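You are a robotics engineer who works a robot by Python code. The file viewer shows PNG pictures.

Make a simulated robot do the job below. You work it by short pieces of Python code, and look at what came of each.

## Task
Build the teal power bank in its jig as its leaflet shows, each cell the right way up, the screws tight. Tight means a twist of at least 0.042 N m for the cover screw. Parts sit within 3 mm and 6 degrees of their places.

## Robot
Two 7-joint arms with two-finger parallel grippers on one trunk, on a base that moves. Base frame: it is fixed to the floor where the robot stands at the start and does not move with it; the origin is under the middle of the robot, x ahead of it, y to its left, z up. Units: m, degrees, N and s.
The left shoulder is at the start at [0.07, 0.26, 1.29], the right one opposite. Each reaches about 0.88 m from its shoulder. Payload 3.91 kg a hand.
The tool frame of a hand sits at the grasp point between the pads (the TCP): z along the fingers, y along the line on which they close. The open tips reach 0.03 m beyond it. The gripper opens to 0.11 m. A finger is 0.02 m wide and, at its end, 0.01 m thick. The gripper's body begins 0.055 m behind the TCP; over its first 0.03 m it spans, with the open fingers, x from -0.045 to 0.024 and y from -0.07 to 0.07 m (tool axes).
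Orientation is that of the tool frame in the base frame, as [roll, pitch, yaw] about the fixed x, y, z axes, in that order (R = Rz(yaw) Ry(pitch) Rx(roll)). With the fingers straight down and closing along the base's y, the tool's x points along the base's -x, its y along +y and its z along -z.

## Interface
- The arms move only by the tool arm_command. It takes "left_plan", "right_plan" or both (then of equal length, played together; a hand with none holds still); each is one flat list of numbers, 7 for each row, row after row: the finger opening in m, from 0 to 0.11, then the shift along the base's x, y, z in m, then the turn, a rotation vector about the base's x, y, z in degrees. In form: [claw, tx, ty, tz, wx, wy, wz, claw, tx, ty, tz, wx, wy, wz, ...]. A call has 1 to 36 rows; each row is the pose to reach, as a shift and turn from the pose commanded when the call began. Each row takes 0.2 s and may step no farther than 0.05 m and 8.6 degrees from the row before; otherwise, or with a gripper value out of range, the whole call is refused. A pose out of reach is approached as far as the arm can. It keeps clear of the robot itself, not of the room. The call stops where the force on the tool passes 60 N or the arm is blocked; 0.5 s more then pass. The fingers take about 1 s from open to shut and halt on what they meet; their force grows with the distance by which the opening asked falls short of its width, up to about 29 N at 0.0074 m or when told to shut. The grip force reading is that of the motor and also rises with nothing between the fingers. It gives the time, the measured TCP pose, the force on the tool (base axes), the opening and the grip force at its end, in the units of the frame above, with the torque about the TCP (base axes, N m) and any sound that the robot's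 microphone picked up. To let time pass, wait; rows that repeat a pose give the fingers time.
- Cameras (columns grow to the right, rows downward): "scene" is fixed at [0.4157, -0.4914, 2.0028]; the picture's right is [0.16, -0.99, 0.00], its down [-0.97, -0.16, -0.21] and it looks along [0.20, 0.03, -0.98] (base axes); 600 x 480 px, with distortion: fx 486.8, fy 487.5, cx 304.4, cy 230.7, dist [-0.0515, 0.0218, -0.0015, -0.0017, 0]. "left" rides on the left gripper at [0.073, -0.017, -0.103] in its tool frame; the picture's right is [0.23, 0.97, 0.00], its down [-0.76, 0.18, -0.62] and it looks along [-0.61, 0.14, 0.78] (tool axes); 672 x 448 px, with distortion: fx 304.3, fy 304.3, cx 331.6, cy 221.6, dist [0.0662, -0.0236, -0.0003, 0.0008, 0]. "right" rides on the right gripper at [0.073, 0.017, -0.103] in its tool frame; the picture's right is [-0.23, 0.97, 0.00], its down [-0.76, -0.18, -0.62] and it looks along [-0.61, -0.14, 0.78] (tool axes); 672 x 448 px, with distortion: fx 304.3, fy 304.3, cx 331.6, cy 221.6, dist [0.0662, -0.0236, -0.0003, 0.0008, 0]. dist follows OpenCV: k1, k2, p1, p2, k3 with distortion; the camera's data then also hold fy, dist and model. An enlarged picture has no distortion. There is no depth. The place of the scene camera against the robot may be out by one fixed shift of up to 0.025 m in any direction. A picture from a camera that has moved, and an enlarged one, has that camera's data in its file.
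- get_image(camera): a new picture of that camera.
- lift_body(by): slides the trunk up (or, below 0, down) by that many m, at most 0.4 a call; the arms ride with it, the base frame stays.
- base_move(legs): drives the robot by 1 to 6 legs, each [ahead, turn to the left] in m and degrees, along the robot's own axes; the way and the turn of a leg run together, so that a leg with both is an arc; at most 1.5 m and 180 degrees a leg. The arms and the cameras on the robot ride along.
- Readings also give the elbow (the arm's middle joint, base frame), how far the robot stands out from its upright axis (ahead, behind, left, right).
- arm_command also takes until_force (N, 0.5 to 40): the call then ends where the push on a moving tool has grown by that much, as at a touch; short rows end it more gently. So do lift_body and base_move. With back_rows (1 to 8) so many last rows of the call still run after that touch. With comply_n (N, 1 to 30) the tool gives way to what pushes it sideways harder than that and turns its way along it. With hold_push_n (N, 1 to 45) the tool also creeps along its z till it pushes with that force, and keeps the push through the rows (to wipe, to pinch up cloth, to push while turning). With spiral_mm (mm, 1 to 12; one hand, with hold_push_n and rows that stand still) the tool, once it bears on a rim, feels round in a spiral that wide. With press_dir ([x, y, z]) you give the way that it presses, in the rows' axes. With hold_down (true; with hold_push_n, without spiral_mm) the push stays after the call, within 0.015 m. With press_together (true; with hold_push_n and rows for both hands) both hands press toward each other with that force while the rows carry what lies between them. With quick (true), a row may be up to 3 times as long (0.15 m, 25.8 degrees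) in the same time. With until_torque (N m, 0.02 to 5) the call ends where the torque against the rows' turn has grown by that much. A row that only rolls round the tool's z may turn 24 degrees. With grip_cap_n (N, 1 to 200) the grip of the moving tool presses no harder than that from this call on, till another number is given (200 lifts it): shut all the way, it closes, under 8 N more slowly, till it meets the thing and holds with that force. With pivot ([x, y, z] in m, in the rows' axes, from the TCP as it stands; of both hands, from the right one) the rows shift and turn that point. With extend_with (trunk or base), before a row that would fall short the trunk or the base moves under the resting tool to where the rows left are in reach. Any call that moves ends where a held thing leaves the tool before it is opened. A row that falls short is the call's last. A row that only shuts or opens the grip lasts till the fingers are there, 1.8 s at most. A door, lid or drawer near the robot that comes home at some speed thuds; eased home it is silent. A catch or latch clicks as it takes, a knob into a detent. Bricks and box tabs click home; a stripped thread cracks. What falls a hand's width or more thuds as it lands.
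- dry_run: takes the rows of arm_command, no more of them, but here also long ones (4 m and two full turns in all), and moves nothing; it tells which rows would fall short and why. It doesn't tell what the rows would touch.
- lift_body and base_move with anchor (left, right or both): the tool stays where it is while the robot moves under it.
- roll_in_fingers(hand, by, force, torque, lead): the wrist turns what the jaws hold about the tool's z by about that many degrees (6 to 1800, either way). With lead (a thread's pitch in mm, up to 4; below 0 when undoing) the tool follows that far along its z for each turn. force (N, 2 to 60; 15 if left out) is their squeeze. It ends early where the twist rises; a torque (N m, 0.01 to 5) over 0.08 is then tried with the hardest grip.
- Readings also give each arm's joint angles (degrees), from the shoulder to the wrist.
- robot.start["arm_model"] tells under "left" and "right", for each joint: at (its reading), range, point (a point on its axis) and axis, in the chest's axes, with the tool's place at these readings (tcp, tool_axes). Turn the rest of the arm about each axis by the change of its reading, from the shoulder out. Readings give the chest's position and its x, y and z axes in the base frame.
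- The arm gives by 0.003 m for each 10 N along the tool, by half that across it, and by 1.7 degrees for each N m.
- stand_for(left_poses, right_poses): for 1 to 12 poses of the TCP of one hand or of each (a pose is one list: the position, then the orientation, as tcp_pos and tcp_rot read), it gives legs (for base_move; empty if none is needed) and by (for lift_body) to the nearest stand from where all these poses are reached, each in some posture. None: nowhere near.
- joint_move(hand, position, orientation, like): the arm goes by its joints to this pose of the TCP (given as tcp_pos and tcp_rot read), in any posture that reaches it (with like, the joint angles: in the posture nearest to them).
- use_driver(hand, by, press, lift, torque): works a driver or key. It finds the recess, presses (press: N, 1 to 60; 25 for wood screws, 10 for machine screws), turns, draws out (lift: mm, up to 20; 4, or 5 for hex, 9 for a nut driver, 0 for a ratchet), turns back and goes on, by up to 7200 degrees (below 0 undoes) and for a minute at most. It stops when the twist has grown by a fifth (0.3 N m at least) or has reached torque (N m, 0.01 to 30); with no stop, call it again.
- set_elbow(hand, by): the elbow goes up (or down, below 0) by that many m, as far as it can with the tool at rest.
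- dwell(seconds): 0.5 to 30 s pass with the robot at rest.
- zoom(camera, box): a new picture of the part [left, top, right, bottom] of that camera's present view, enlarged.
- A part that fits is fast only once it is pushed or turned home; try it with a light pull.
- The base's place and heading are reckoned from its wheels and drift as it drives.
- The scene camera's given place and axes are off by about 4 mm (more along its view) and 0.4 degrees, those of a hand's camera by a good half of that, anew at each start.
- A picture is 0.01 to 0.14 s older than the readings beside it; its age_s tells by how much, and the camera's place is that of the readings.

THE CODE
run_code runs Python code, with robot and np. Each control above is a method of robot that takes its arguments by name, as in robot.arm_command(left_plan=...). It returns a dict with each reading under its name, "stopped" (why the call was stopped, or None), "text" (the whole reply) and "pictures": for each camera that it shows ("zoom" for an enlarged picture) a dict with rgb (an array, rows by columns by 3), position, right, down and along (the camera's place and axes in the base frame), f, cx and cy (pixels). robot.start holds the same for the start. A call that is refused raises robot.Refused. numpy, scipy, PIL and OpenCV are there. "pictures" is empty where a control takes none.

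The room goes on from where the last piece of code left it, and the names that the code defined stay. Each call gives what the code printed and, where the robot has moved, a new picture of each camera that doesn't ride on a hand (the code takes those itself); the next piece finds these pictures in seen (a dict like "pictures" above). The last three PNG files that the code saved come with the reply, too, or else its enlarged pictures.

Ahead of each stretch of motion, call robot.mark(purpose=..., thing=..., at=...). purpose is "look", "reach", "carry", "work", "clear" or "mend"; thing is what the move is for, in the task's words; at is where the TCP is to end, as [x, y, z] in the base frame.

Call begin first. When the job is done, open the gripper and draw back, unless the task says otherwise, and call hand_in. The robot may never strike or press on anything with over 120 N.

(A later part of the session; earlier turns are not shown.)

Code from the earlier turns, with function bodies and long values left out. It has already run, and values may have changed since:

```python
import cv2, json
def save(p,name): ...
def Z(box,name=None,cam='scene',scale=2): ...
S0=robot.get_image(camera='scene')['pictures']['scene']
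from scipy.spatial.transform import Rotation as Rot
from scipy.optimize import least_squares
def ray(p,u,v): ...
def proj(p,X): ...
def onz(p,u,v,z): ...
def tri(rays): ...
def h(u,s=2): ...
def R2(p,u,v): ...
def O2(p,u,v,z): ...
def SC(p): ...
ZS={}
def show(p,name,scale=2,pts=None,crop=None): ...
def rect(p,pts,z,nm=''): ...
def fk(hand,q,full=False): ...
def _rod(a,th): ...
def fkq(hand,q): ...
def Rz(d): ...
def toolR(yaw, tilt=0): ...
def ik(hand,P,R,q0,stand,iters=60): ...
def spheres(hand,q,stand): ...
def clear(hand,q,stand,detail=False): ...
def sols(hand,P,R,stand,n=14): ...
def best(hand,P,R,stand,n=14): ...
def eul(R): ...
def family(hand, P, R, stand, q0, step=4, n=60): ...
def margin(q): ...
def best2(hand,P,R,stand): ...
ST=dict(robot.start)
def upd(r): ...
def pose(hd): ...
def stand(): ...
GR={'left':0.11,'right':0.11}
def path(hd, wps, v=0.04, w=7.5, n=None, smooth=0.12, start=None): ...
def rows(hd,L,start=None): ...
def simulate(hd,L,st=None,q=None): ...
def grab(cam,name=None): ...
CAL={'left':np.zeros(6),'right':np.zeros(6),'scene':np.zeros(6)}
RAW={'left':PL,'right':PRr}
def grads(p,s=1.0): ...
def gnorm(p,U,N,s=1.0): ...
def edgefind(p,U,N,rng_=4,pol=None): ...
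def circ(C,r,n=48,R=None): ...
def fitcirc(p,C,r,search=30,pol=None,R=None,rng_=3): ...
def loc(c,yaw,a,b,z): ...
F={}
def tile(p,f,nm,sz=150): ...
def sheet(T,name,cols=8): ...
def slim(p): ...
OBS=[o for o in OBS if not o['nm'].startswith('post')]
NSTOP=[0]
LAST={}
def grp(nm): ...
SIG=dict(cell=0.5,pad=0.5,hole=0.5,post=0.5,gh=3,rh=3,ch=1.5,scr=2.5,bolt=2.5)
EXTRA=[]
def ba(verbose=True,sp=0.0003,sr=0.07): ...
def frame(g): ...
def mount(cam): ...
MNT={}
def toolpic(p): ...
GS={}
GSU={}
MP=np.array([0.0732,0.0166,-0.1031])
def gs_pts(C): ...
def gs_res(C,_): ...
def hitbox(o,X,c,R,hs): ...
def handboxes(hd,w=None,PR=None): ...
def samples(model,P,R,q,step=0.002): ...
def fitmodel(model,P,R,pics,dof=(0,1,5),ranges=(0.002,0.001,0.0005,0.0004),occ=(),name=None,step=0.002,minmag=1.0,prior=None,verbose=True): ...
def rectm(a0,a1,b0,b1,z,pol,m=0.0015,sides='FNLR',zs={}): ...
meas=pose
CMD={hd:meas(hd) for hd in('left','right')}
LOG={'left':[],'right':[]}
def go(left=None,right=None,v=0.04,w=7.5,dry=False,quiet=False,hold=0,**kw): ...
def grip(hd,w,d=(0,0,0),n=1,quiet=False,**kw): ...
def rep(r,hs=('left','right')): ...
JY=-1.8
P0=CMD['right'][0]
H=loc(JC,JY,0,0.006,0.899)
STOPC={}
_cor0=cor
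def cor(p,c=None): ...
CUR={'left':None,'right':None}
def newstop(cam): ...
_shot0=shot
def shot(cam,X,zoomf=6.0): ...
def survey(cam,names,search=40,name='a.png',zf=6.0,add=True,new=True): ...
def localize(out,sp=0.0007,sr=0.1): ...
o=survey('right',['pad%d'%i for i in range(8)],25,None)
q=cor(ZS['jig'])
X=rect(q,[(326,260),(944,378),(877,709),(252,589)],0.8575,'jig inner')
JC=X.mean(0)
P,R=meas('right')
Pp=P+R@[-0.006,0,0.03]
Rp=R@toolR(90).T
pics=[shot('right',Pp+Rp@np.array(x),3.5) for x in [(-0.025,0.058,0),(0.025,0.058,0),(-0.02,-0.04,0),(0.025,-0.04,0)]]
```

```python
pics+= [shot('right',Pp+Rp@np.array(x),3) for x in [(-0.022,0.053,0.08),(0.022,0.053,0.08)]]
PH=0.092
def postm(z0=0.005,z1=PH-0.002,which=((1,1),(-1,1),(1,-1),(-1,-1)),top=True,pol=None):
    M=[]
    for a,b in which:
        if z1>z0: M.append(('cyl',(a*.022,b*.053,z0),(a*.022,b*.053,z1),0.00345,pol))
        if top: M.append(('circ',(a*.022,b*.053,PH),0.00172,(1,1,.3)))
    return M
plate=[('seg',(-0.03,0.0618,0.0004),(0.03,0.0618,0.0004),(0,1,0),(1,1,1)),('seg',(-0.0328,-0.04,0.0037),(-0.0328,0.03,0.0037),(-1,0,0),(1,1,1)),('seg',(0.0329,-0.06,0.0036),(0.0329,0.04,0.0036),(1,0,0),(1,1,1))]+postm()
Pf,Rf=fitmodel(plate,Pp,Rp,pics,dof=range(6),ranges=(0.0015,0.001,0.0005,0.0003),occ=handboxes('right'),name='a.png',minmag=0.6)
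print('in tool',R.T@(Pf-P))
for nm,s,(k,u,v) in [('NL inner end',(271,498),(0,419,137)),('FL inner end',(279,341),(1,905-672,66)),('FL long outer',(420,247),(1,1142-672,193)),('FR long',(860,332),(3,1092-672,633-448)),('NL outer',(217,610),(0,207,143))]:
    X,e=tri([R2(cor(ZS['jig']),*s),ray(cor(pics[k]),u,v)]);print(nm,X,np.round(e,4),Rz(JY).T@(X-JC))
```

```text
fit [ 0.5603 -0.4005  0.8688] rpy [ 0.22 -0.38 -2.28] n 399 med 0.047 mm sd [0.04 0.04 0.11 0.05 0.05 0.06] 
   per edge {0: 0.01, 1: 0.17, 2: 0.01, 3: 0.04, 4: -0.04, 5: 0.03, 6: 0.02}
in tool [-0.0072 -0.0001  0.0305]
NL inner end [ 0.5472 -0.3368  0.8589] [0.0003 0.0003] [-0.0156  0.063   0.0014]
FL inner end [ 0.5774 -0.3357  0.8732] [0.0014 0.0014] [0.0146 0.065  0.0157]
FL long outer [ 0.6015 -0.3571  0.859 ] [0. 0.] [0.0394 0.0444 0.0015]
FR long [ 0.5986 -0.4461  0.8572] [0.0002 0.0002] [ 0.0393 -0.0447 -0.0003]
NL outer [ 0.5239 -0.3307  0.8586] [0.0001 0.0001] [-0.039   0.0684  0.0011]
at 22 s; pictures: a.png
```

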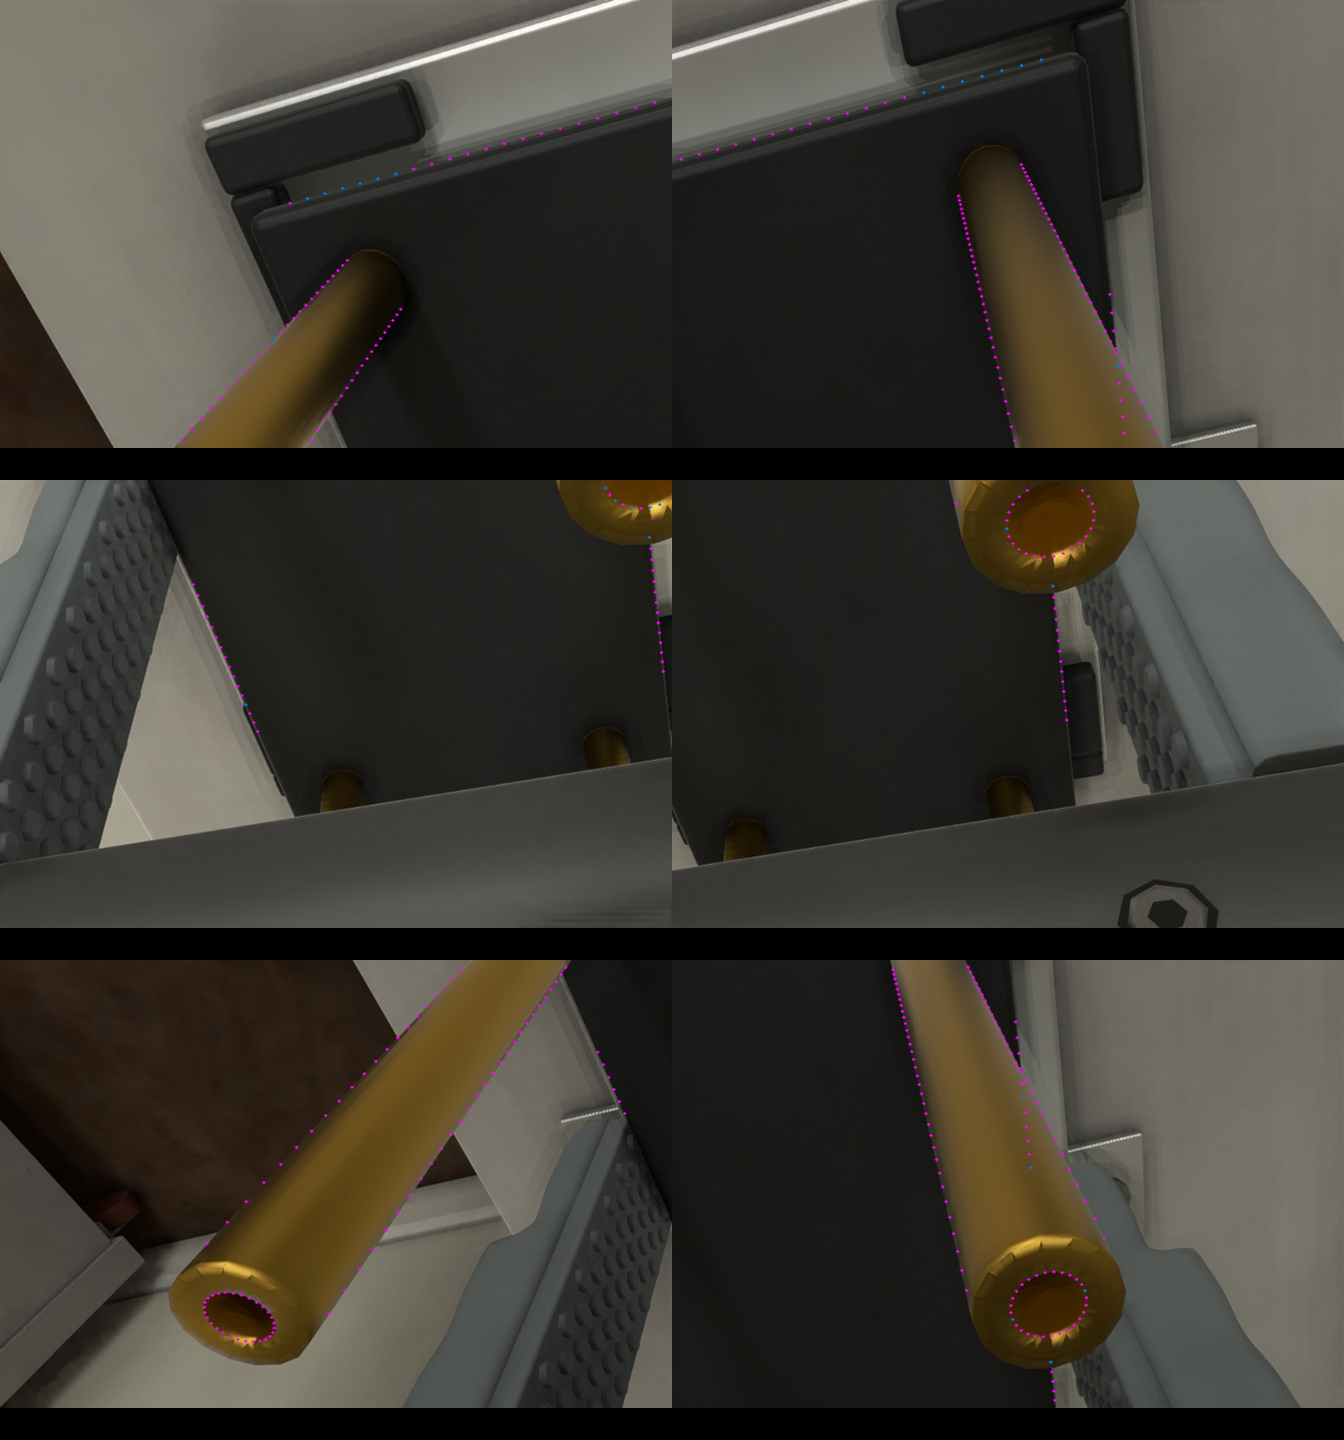

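```python
plate2=[('seg',(-0.01,0.0618,0.0004),(0.008,0.0618,0.0004),(0,1,0),(1,1,1))]+plate[1:]
Pf,Rf=fitmodel(plate[1:],Pp+[0,-0.001,0],Rp,pics,dof=range(6),ranges=(0.001,0.0005,0.0003),occ=handboxes('right'),minmag=0.6)
Pf2,Rf2=fitmodel(plate2,Pf,Rf,pics,dof=range(6),ranges=(0.0004,0.0003),occ=handboxes('right'),minmag=0.6)
# jig blocks: symmetric top edges in the scene picture
JM=[]
for sa in(1,-1):
    for sb in(1,-1):
        JM+=[('seg',(sa*.0336,sb*.046,0),(sa*.0336,sb*.060,0),(-sa,0,0),(1,1,1)),('seg',(sa*.0394,sb*.046,0),(sa*.0394,sb*.060,0),(sa,0,0),(1,1,1)),
             ('seg',(sa*.017,sb*.0627,0),(sa*.031,sb*.0627,0),(0,-sb,0),(1,1,1)),('seg',(sa*.017,sb*.0685,0),(sa*.038,sb*.0685,0),(0,sb,0),(1,1,1))]
def blockm(q,P,R,ztop=0,zbot=-0.003):
    M=[]
    for m in JM:
        A,B,n=np.array(m[1]),np.array(m[2]),np.array(m[3]);facing=(q['position']-(P+R@A))@(R@n)>0
        z=zbot if facing else ztop-0.0003;M.append(('seg',A+[0,0,z],B+[0,0,z],n,m[4]))
    return M
Jt=np.array([JC[0],JC[1],0.8587])
Pj,Rj=fitmodel(blockm(cor(ZS['jig']),Jt,Rz(JY)),Jt,Rz(JY),[ZS['jig']],ranges=(0.001,0.0008),name='a.png')
```

```text
fit [ 0.5603 -0.4006  0.8688] rpy [ 0.2  -0.38 -2.29] n 370 med 0.051 mm sd [0.05 0.08 0.12 0.07 0.05 0.06] 
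   per edge {0: 0.14, 1: 0.02, 2: 0.05, 3: -0.05, 4: 0.03, 5: 0.02}
fit [ 0.5603 -0.4005  0.8688] rpy [ 0.22 -0.39 -2.29] n 389 med 0.046 mm sd [0.04 0.05 0.11 0.05 0.05 0.06] 
   per edge {0: 0.01, 1: 0.17, 2: 0.01, 3: 0.04, 4: -0.04, 5: 0.03, 6: 0.02}
fit [ 0.5609 -0.4002  0.8587] rpy [ 0.    0.   -1.99] n 120 med 0.089 mm sd [0.05 0.04 0.05] 
   per edge {0: 0.05, 1: 0.11, 2: 0.0, 3: -0.0, 4: 0.08, 5: 0.09, 6: 0.36, 7: 0.05, 8: 0.08, 9: 0.16, 10: 0.03, 11: -0.09, 12: 0.09, 13: 0.13, 14: 0.26, 15: 0.01}
at 22 s; pictures: a.png
```

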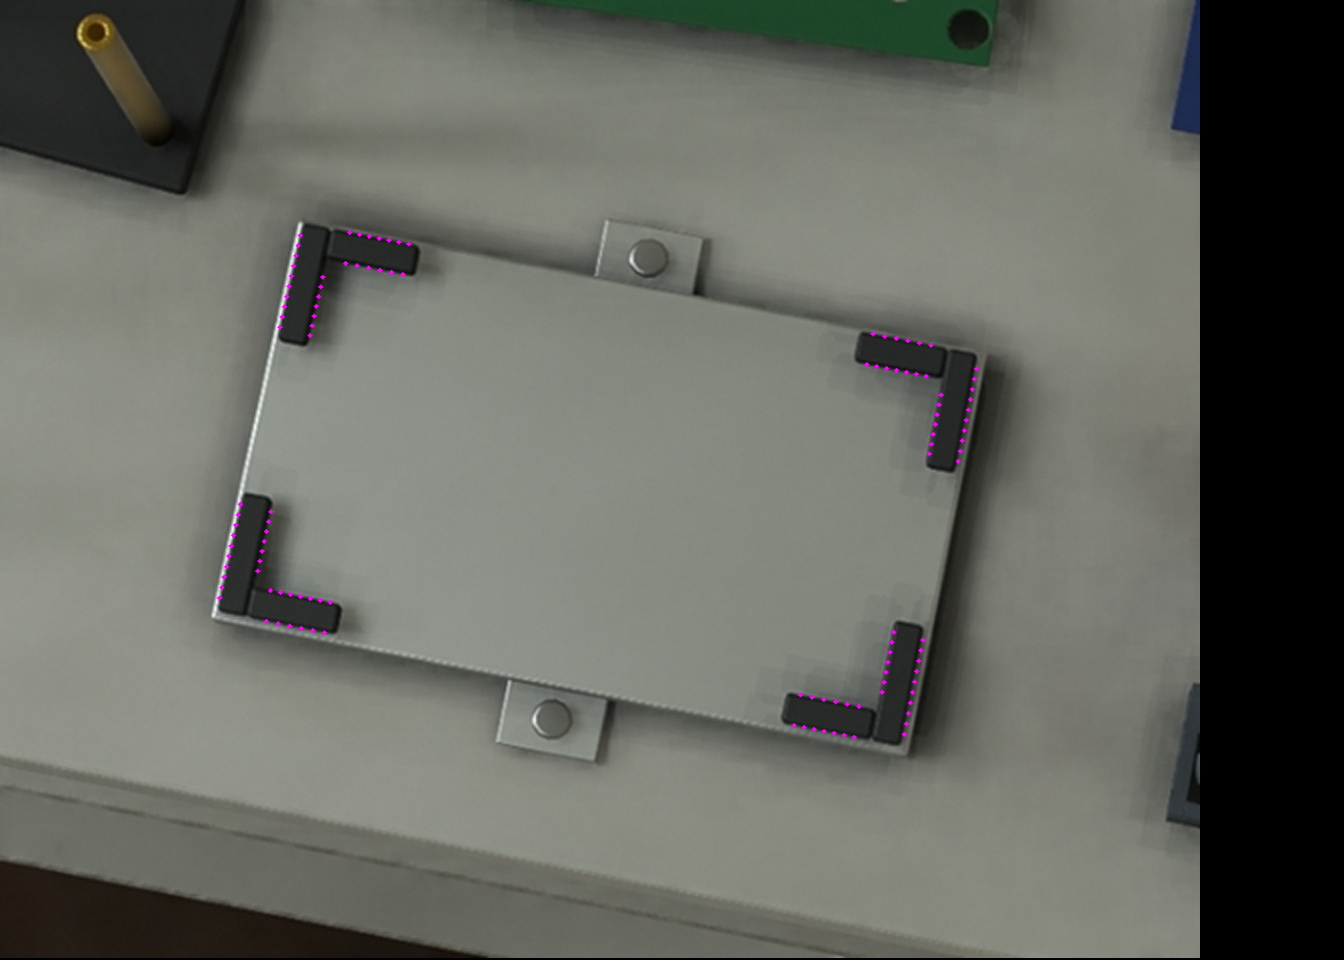

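```python
def retarget(hd,Pf,Rf,Pt,Rt):
    P,R=CMD[hd];Pm,_=meas(hd);dR=Rt@Rf.T
    return P+(np.array(Pt)+dR@(Pm-Pf)-Pm),dR@R
JY=-1.92;JC=Pj.copy()
a,Ra=retarget('right',Pf2,Rf2,[JC[0],JC[1],0.862],Rz(JY))
r=go(right=[(a,Ra,None),(a-[0,0,0.010],None,None)],v=0.0025,until_force=4)
newstop('right');show(RAW['right'],'a.png')
```

```text
t 24.1 stopped: stopped in row 7 (right hand): the force on the tool changed by as much as was asked; the commanded pose now lies on the row's line, as far along as the tool got
  right [0.5622, -0.3938, 0.8893] [-179.8, -0.3, 88.3] F [-0.7, 1.0, -2.0] M [-0.03, 0.04, 0.0] w 0.0655 g 29.3
     q [91.1, 27.8, -125.4, 113.8, -56.8, -12.2, -105.3] {'shelf': 0.156, 'back': 0.303, 'wall': 0.186, 'bench': 0.073}
at 24 s; pictures: scene, a.png
```

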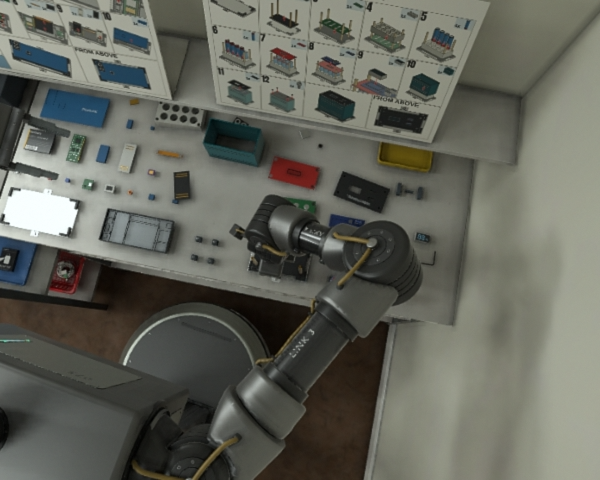

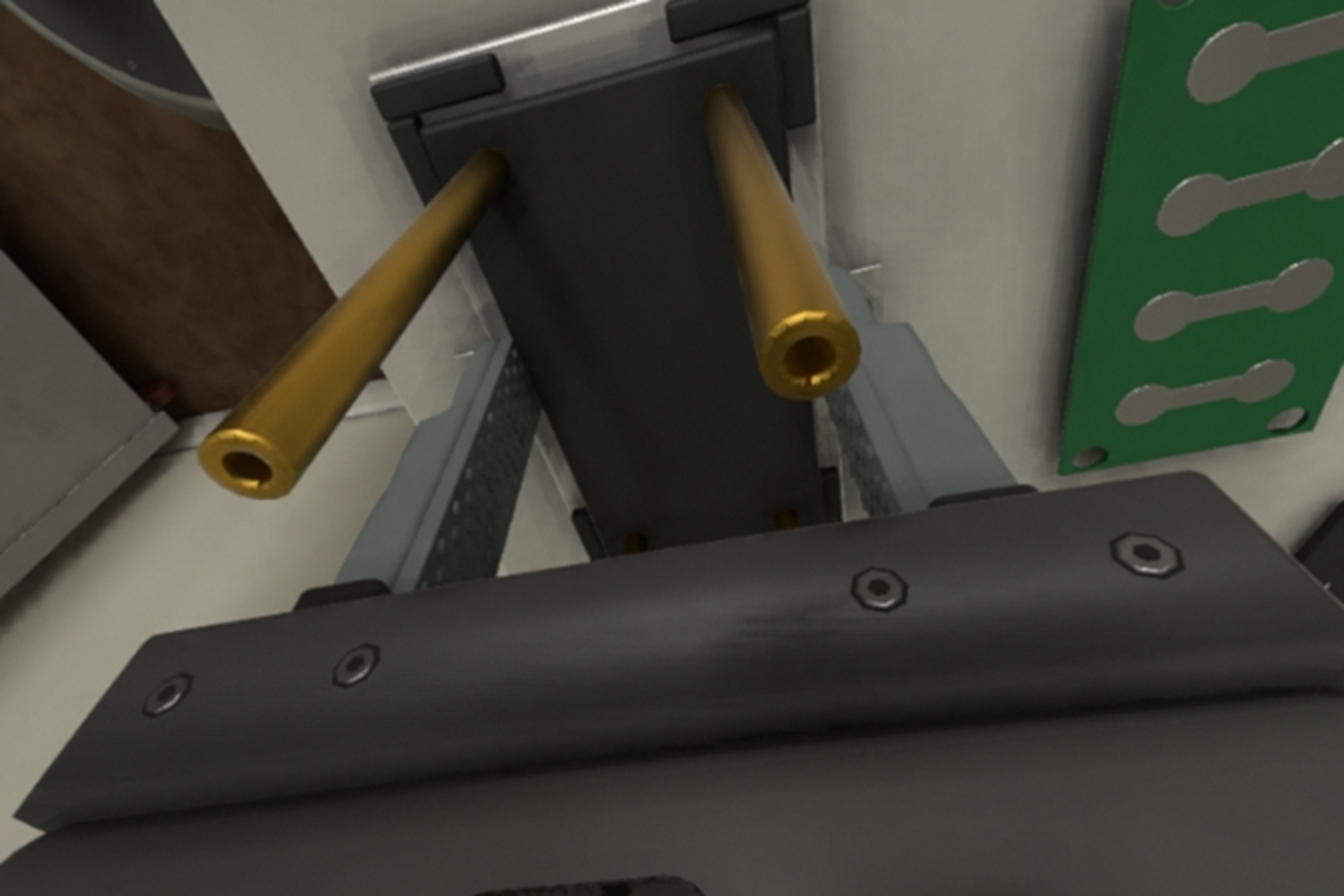

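```python
def platefit(name='a.png'):
    o=survey('right',['pad%d'%i for i in range(8)],25,None);localize(o)
    P,R=meas('right');Pp=P+R@[-0.0072,0,0.0305];Rp=R@toolR(90).T
    global pics
    pics=[shot('right',Pp+Rp@np.array(x),3.5) for x in [(-0.025,0.058,0),(0.025,0.058,0),(-0.02,-0.04,0),(0.025,-0.04,0)]]+[shot('right',Pp+Rp@np.array(x),3) for x in [(-0.022,0.053,0.08),(0.022,0.053,0.08)]]
    return fitmodel(plate[1:],Pp,Rp,pics,dof=range(6),ranges=(0.0015,0.001,0.0005,0.0003),occ=handboxes('right'),minmag=0.6)
Pf,Rf=platefit();print(Pf-JC)
sheet([p['rgb'] for p in pics[:4]],'a.png',2)
```

```text
right stop 8 pad2(15,-10) pad3(13,-7) pad4(14,-19) pad5(12,-13) pad6(10,-9) pad7(9,-6)
stop 8 mm [0.39 0.47 0.94] deg [-0.012 -0.11  -0.02 ] cost 2.4
fit [ 0.5614 -0.4009  0.8587] rpy [ 0.06  0.17 -1.82] n 363 med 0.050 mm sd [0.04 0.07 0.11 0.06 0.05 0.06] 
   per edge {0: 0.1, 1: 0.05, 2: 0.04, 3: -0.04, 4: 0.02, 5: 0.03}
[ 0.0004 -0.0006 -0.    ]
at 24 s; pictures: a.png
```

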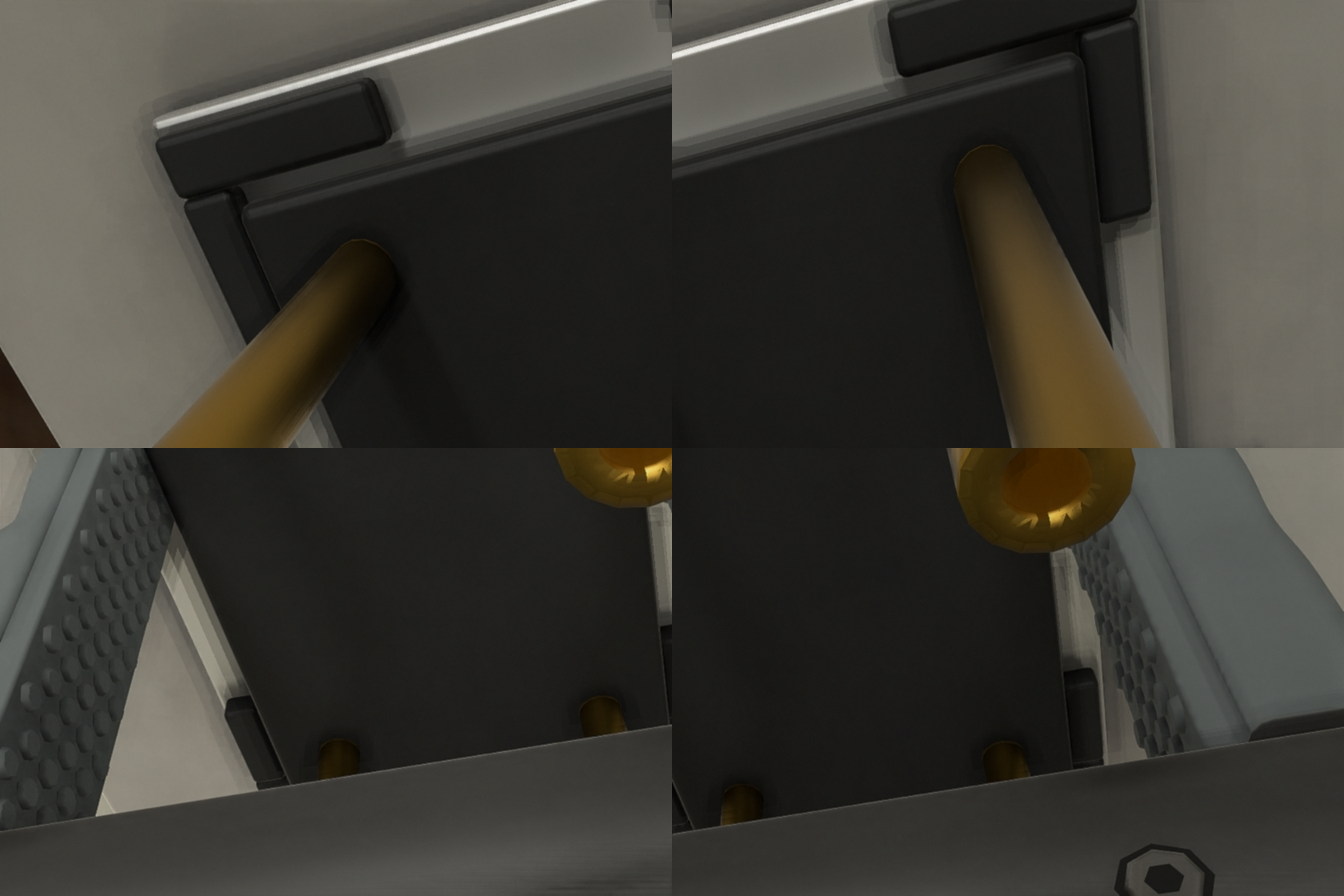

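```python
P,R=CMD['right'];a=P+[-0.0004,0.0008,0.0004]
r=go(right=[(a,None,None),(a-[0,0,0.006],None,None)],v=0.0012,until_force=5)
Pf,Rf=platefit();print(Pf-JC)
sheet([p['rgb'] for p in pics[:4]],'a.png',2)
```

```text
t 26.0 stopped: stopped in row 7 (right hand): the force on the tool changed by as much as was asked; the commanded pose now lies on the row's line, as far along as the tool got
  right [0.5615, -0.3934, 0.8862] [-179.8, -0.2, 88.1] F [-1.6, 0.0, -1.9] M [0.02, 0.02, -0.11] w 0.0655 g 29.0
     q [90.6, 27.5, -125.4, 113.5, -56.8, -12.4, -105.3] {'shelf': 0.155, 'back': 0.302, 'wall': 0.187, 'bench': 0.069}
right stop 9 pad2(20,-14) pad3(18,-10) pad4(18,-22) pad5(16,-16) pad6(15,-12) pad7(14,-8)
stop 9 mm [0.17 0.46 0.95] deg [ 0.002 -0.137  0.1  ] cost 3.1
fit [ 0.5611 -0.3996  0.856 ] rpy [ 0.05  0.29 -1.83] n 356 med 0.048 mm sd [0.05 0.08 0.12 0.07 0.05 0.06] 
   per edge {0: 0.16, 1: 0.07, 2: 0.04, 3: -0.04, 4: 0.02, 5: 0.03}
[ 0.0002  0.0007 -0.0027]
at 26 s; pictures: scene, a.png
```

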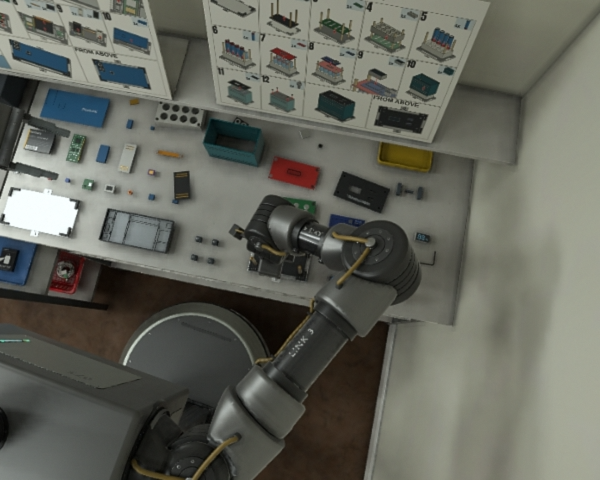

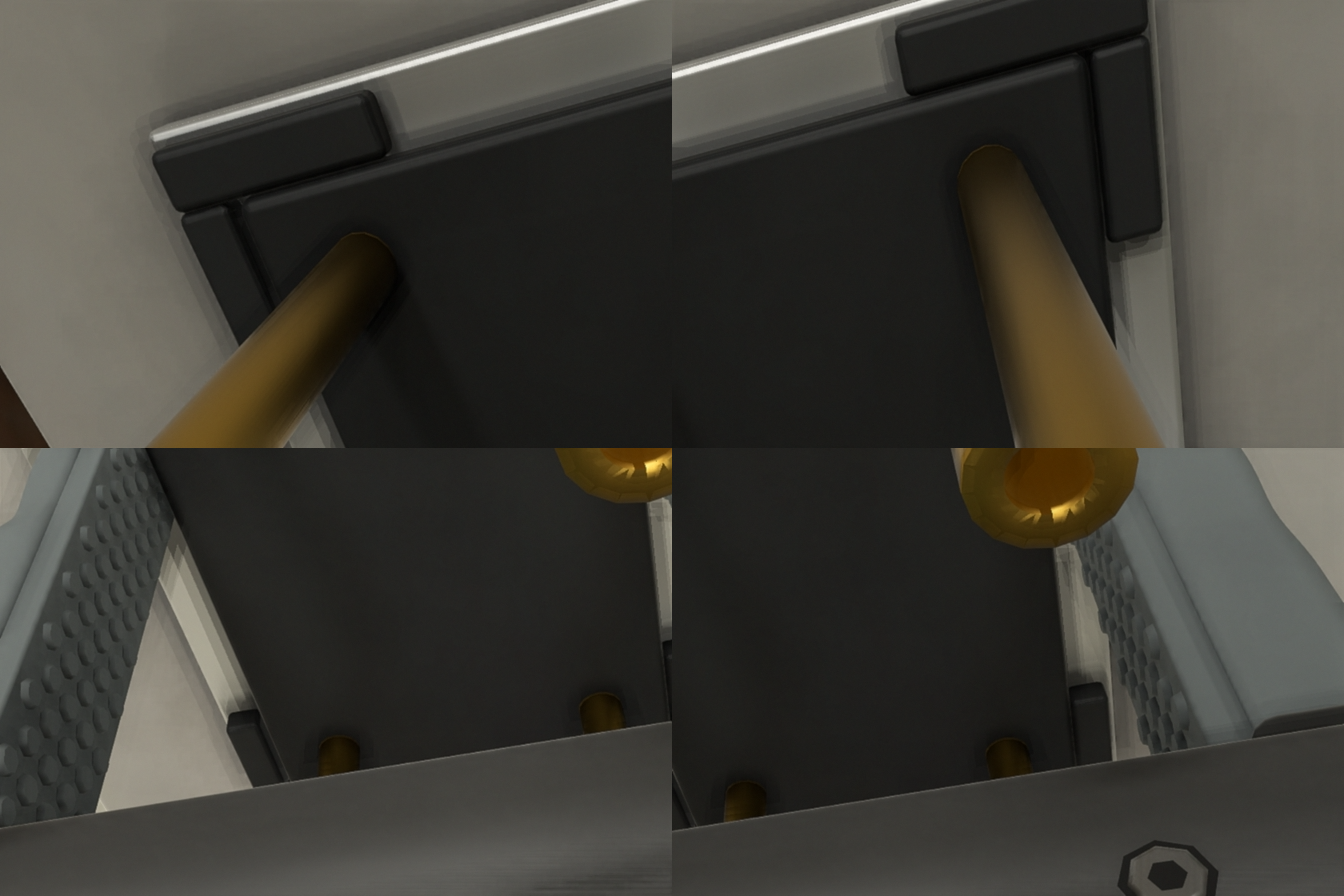

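```python
robot.mark(purpose='clear',thing='base plate',at=list(CMD['right'][0]+[0,0,0.05]))
grip('right',0.076,n=1,quiet=True)
c,yw=frame('pad');print(c,yw)
G=loc(c,yw,0,0.006,0.8852);P=CMD['right'][0]
W=[(P+[0,0,0.05],None,None),([G[0]-0.02,G[1],0.945],toolR(90+yw),0.074),(G+[0,0,0.03],None,0.072)]
go(right=W,dry=True)
robot.mark(purpose='reach',thing='green board',at=list(G))
r=go(right=W,v=0.03)
o=survey('right',['pad%d'%i for i in range(8)],25,None);localize(o);show(RAW['right'],'a.png')
```

```text
[ 0.6837 -0.4044  0.8597] 0.9252855152066584
7 rows: every row is in reach
sim right [  94.   20. -124.   89.  -57.    5. -122.] err 0.0000 min margin 22 min clear 0.058 {'shelf': 0.058, 'back': 0.192, 'wall': 0.23, 'bench': 0.098}
right meas-cmd [ 0.74  0.93  0.5   0.3  -0.2  -0.43]
t 29.1 stopped: None
  right [0.6843, -0.3975, 0.9157] [179.8, -0.3, 90.5] F [0.7, -0.4, -0.4] M [0.0, 0.03, 0.01] w 0.0723 g 0.1
     q [93.4, 20.9, -122.9, 88.4, -58.0, 4.0, -121.8] {'shelf': 0.058, 'back': 0.192, 'wall': 0.227, 'bench': 0.098}
right stop 10 pad0(-3,-6) pad1(-2,-6) pad2(-2,-6) pad3(-2,-6) pad4(-2,-6) pad5(-2,-6) pad6(-2,-7) pad7(-2,-6)
stop 10 mm [ 0.13  0.58 -0.51] deg [-0.035  0.014  0.009] cost 1.1
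at 29 s; pictures: scene, a.png
```

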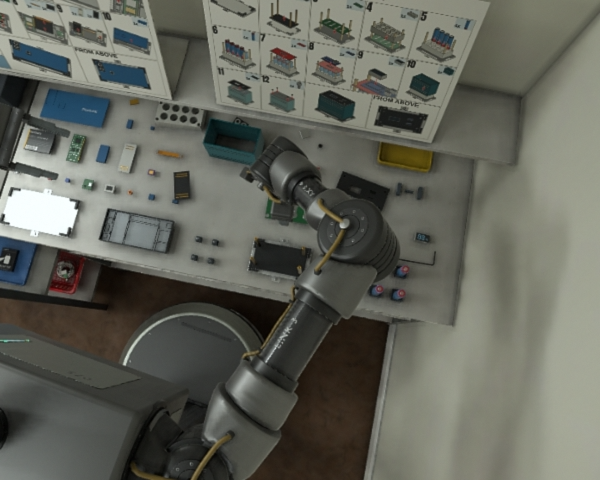

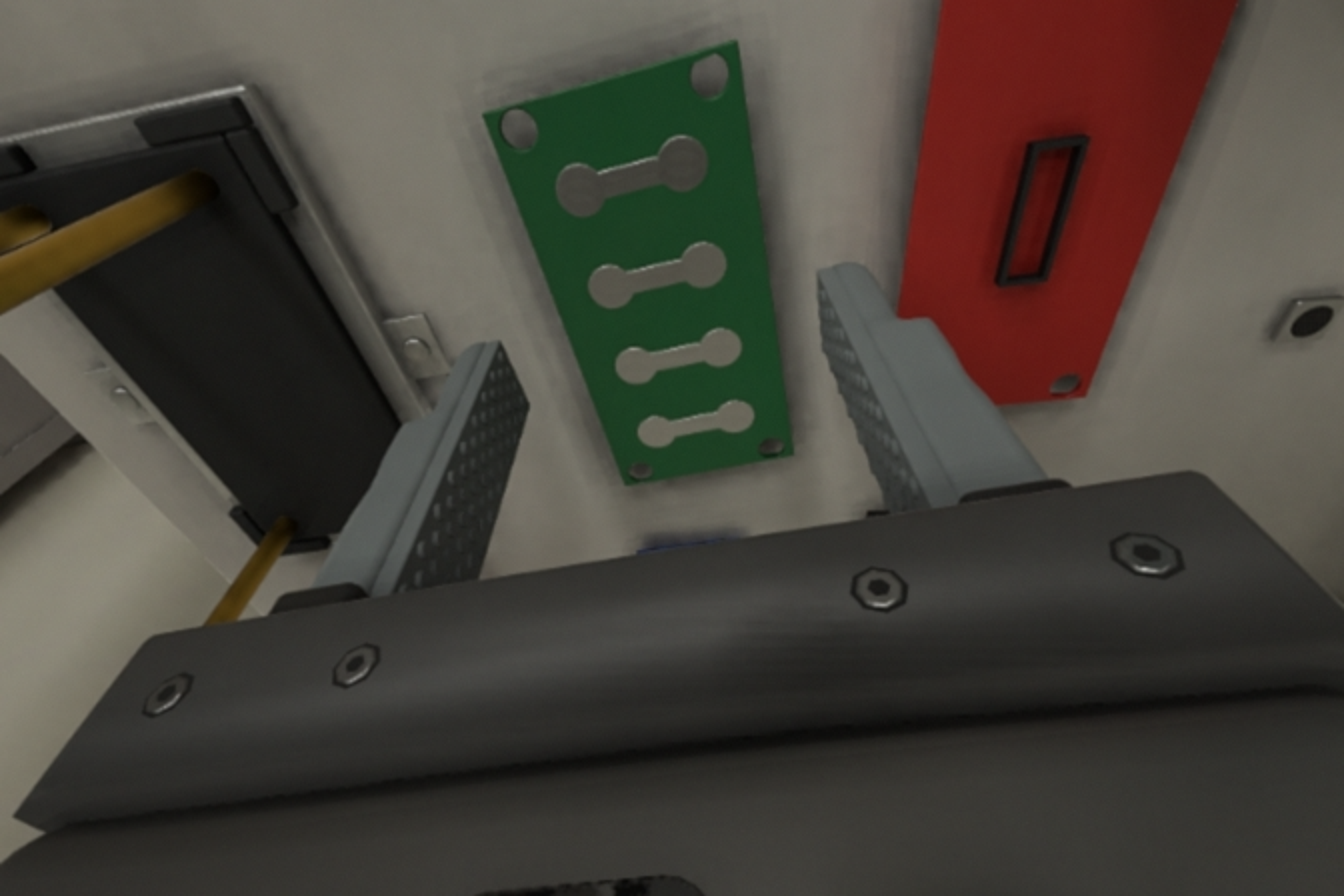

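```python
def rebase(hd,k=2):
    m=np.mean(LOG[hd][-k:],0);P,R=CMD[hd];CMD[hd]=(P+m[:3]*1e-3,Rot.from_rotvec(m[3:],degrees=True).as_matrix()@R);LOG[hd]=[x-m for x in LOG[hd]]
rebase('right');e=ba(False,0.0007,0.1)
c,yw=frame('pad');G=loc(c,yw,0,0.006,0.885)
r=go(right=[(G,toolR(90+yw),0.068)],v=0.02)
r=grip('right',0.048,n=3)
newstop('right');show(RAW['right'],'a.png')
```

```text
right meas-cmd [ 0.26  0.87 -0.9  -0.3  -0.11  0.38]
t 30.2 stopped: None
  right [0.6838, -0.3973, 0.8841] [179.9, 0.3, 91.3] F [-0.1, 0.0, 0.2] M [-0.01, 0.02, 0.01] w 0.0682 g 0.0
     q [89.8, 19.1, -125.1, 84.8, -55.1, 2.6, -123.7] {'shelf': 0.056, 'back': 0.192, 'wall': 0.238, 'bench': 0.068}
t 31.1 stopped: None
  right [0.684, -0.3972, 0.8839] [179.9, 0.3, 91.3] F [-0.1, -0.8, -0.6] M [0.0, -0.02, 0.0] w 0.0567 g 25.1
     q [89.8, 19.0, -125.1, 84.7, -55.1, 2.6, -123.7] {'shelf': 0.056, 'back': 0.192, 'wall': 0.238, 'bench': 0.068}
at 31 s; pictures: scene, a.png
```

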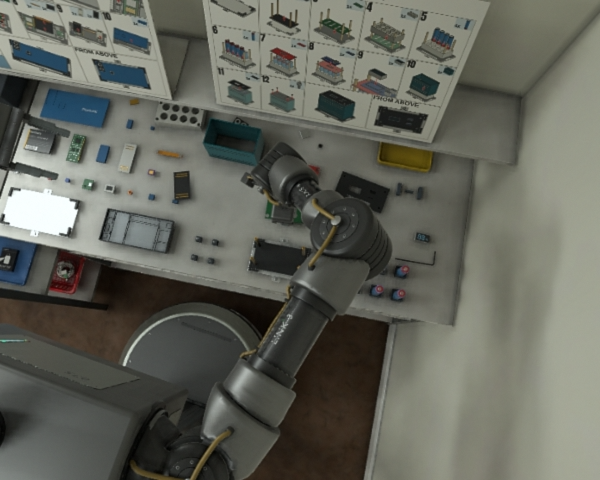

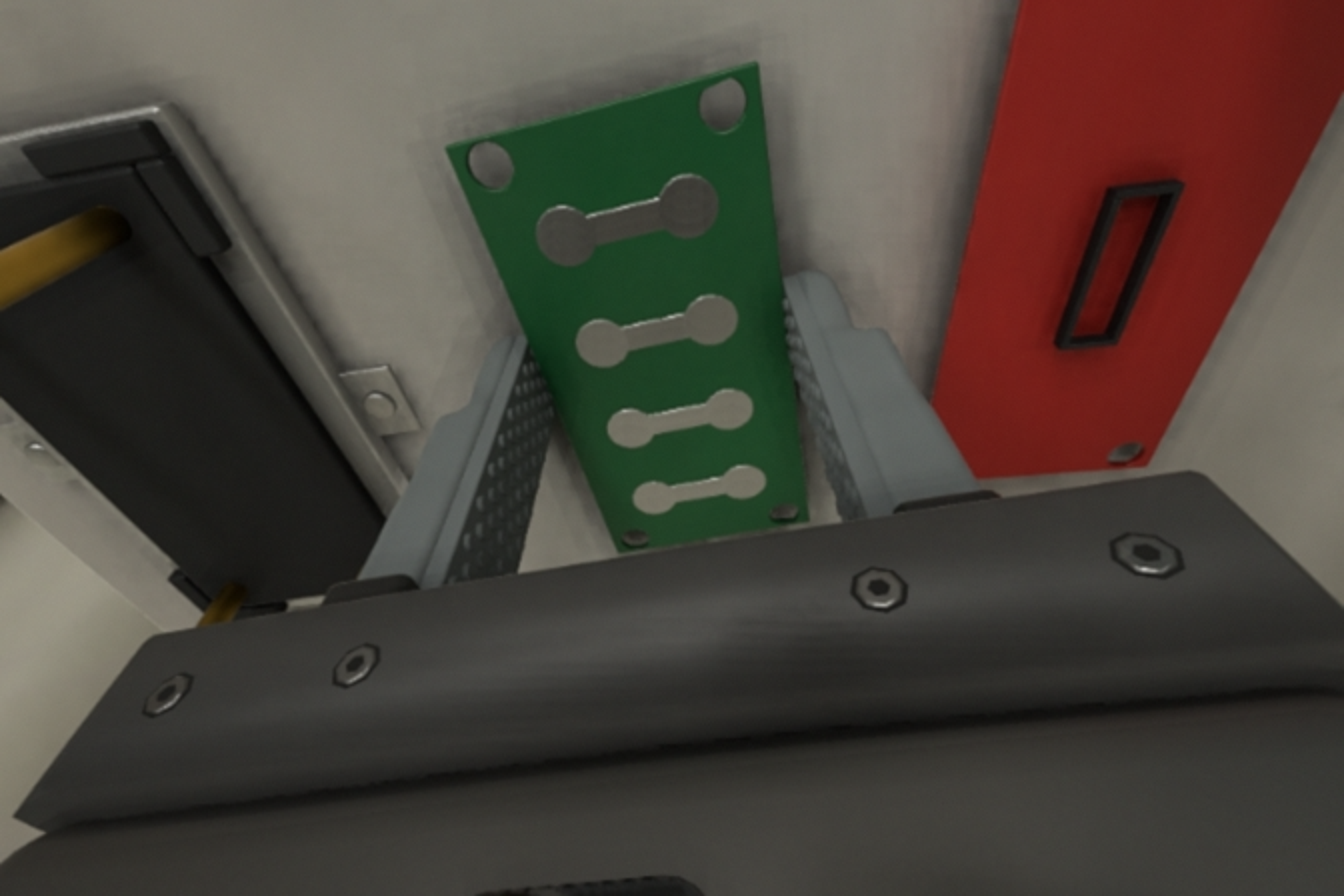

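```python
def asmfit(name=None):
    p=shot('scene',JC+[0,0,0.06],6)
    Pa,Ra=fitmodel(postm(z0=0.06,z1=0.088),[0.5611,-0.3998,0.856],Rz(-1.85),[p],ranges=(0.001,0.0006),name=name)
    return Pa,Ra
PA,RA=asmfit('b.png');AY=eul(RA)[2]
P=CMD['right'][0];H=loc(PA,AY,0,0.0068,0.979)
W=[([P[0]-0.01,P[1],0.95],None,None),([P[0]-0.05,P[1],0.995],None,None),(H+[0.015,0,0.012],toolR(90+AY),None),(H,None,None)]
robot.mark(purpose='carry',thing='green board',at=[H[0],H[1],0.89])
r=go(right=W,v=0.03)
newstop('right');show(RAW['right'],'a.png')
```

```text
fit [ 0.5613 -0.3996  0.856 ] rpy [ 0.    0.   -1.97] n 134 med 0.062 mm sd [0.05 0.05 0.05] 
   per edge {0: 0.21, 1: -0.01, 2: 0.04, 3: -0.0, 4: 0.03, 5: -0.12, 6: 0.07, 7: 0.08}
right meas-cmd [-0.41  0.31  0.   -0.09  0.3   0.07]
t 33.3 stopped: None
  right [0.5611, -0.3925, 0.979] [-179.7, 0.1, 88.1] F [0.0, -0.1, -0.6] M [-0.02, -0.02, 0.0] w 0.0567 g 25.1
     q [101.2, 29.5, -120.9, 122.2, -63.6, -4.4, -98.3] {'shelf': 0.165, 'back': 0.312, 'wall': 0.178, 'bench': 0.163}
at 33 s; pictures: scene, b.png, a.png
```

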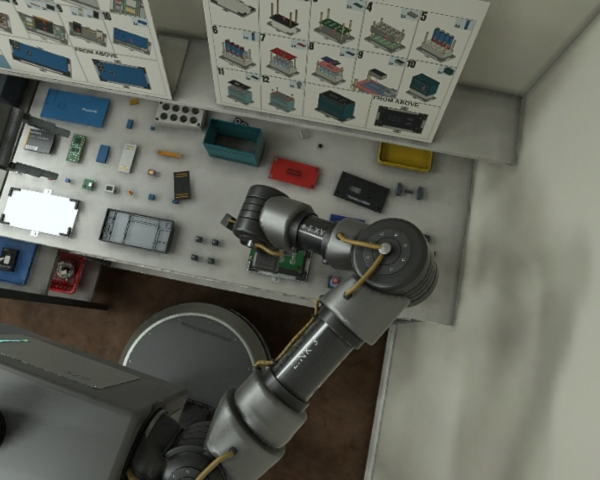

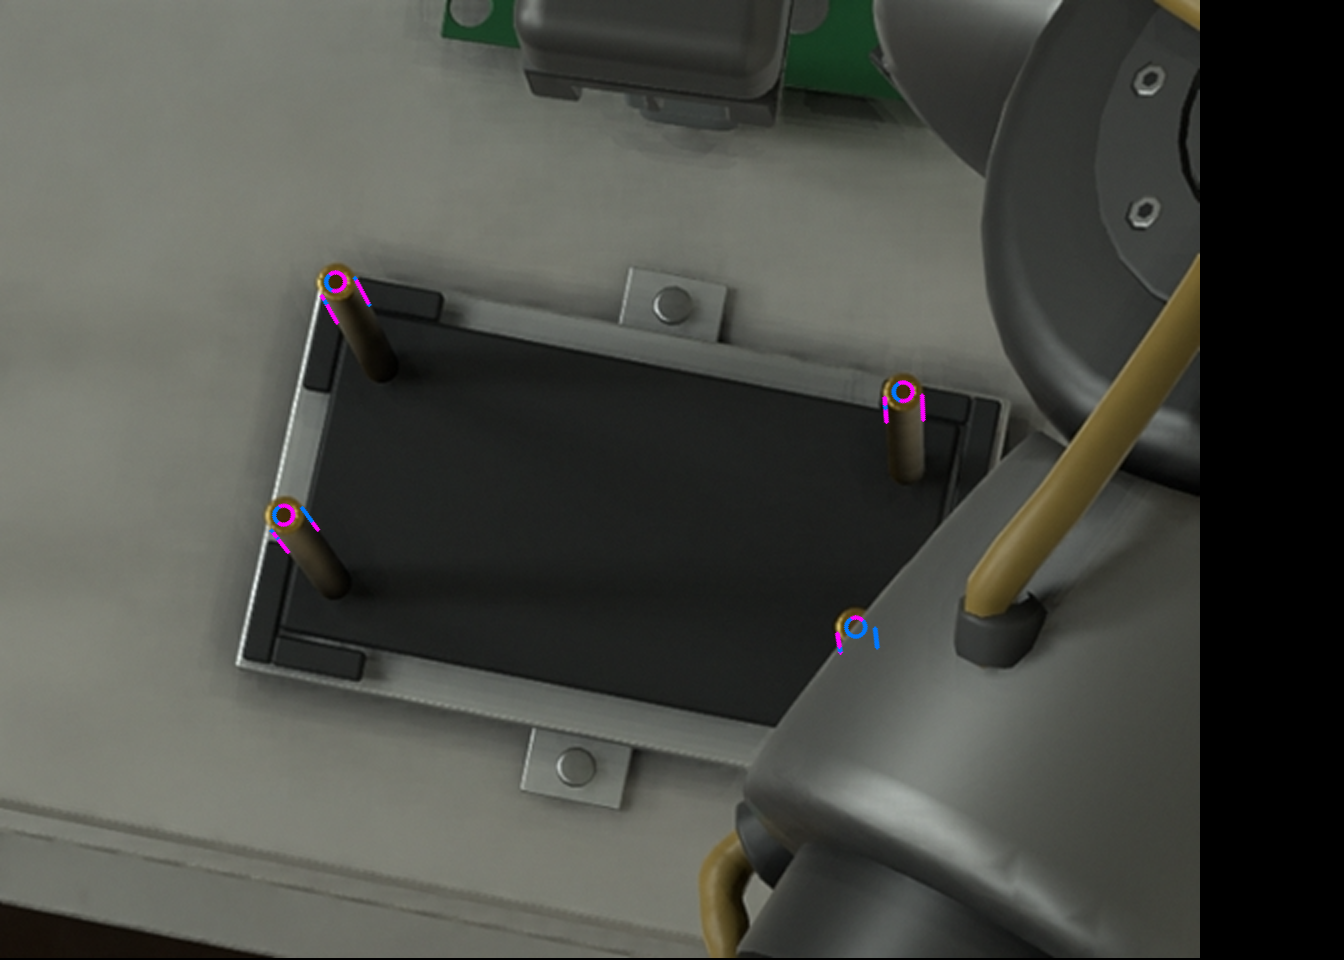

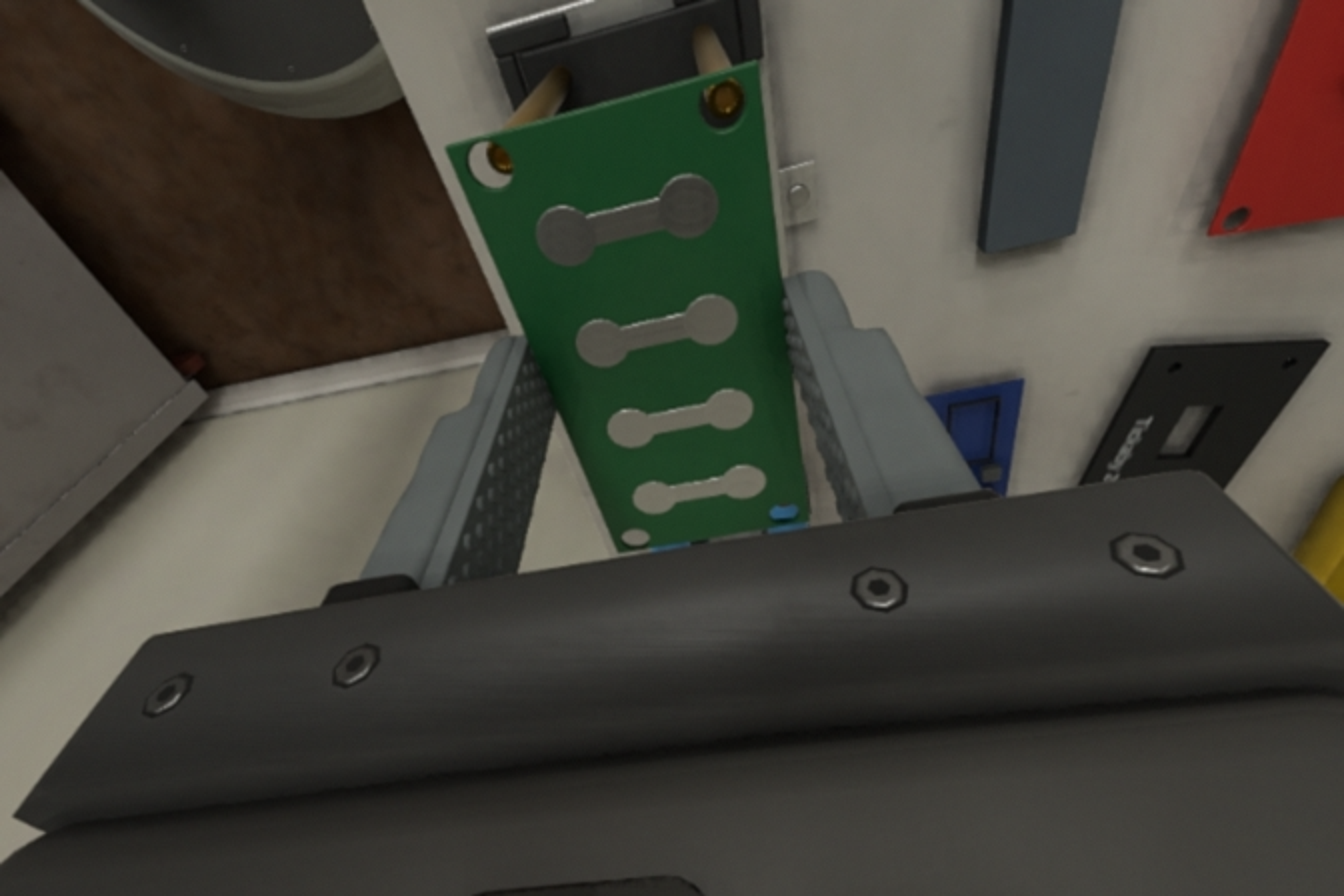

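```python
def boardm(pol,pads=True,z=0):
    M=rectm(-.029,.029,-.058,.058,z,pol,zs={'L':z-0.0016})+[('circ',(a*.022,b*.053,z),0.0042,None) for a in(1,-1) for b in (1,)]
    if pads: M+=[('circ',(a*.0125,b*.025,0.0004),0.006,(-1,-.3,-.8)) for a in(1,-1) for b in(1.5,.5,-.5,-1.5)]
    return M
def greenfit(name=None):
    P,R=meas('right');Pp=P+R@[-0.007,0,0.025];Rp=R@toolR(90).T
    global pics
    pics=[shot('right',Pp+Rp@np.array(x),z) for x,z in [((-0.018,0.05,0),5),((0.018,0.05,0),5),((0,0,0),3),((0,-0.04,0),4)]]
    Pb,Rb=fitmodel(boardm(None),Pp,Rp,pics,dof=range(6),ranges=(0.002,0.001,0.0005,0.0003),occ=handboxes('right'),name=name)
    return Pb,Rb
Pb,Rb=greenfit('a.png')
Pq,Rq=fitmodel(postm(z0=0.006,z1=0.035,which=((1,1),(-1,1))),PA,RA,pics[:2],dof=(0,1,2,5),ranges=(0.0012,0.0006,0.0004),name='b.png',prior=[1,1,0.0007,1,1,0.002])
print(Pb-Pq-[0,0,PH])
ps=shot('scene',PA+[0,-0.04,PH],6);show(ps,'c.png',3,crop=(150,100,500,380))
```

```text
fit [ 0.5598 -0.3993  0.9544] rpy [ 0.14  0.93 -2.  ] n 432 med 0.045 mm sd [0.03 0.05 0.1  0.13 0.22 0.05] 
   per edge {0: -0.03, 1: -0.11, 2: 0.04, 4: -0.16, 5: -0.06, 6: -0.01, 7: 0.03, 8: 0.02, 9: 0.02, 10: 0.01, 11: 0.05, 12: 0.04, 13: -0.0}
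fit [ 0.5607 -0.3995  0.8559] rpy [ 0.    0.   -1.99] n 72 med 0.045 mm sd [0.1  0.08 0.34 0.1 ] 
   per edge {0: 0.03, 1: 0.04, 2: -0.0, 3: -0.04}
[-0.0009  0.0002  0.0066]
at 33 s; pictures: a.png, b.png, c.png
```

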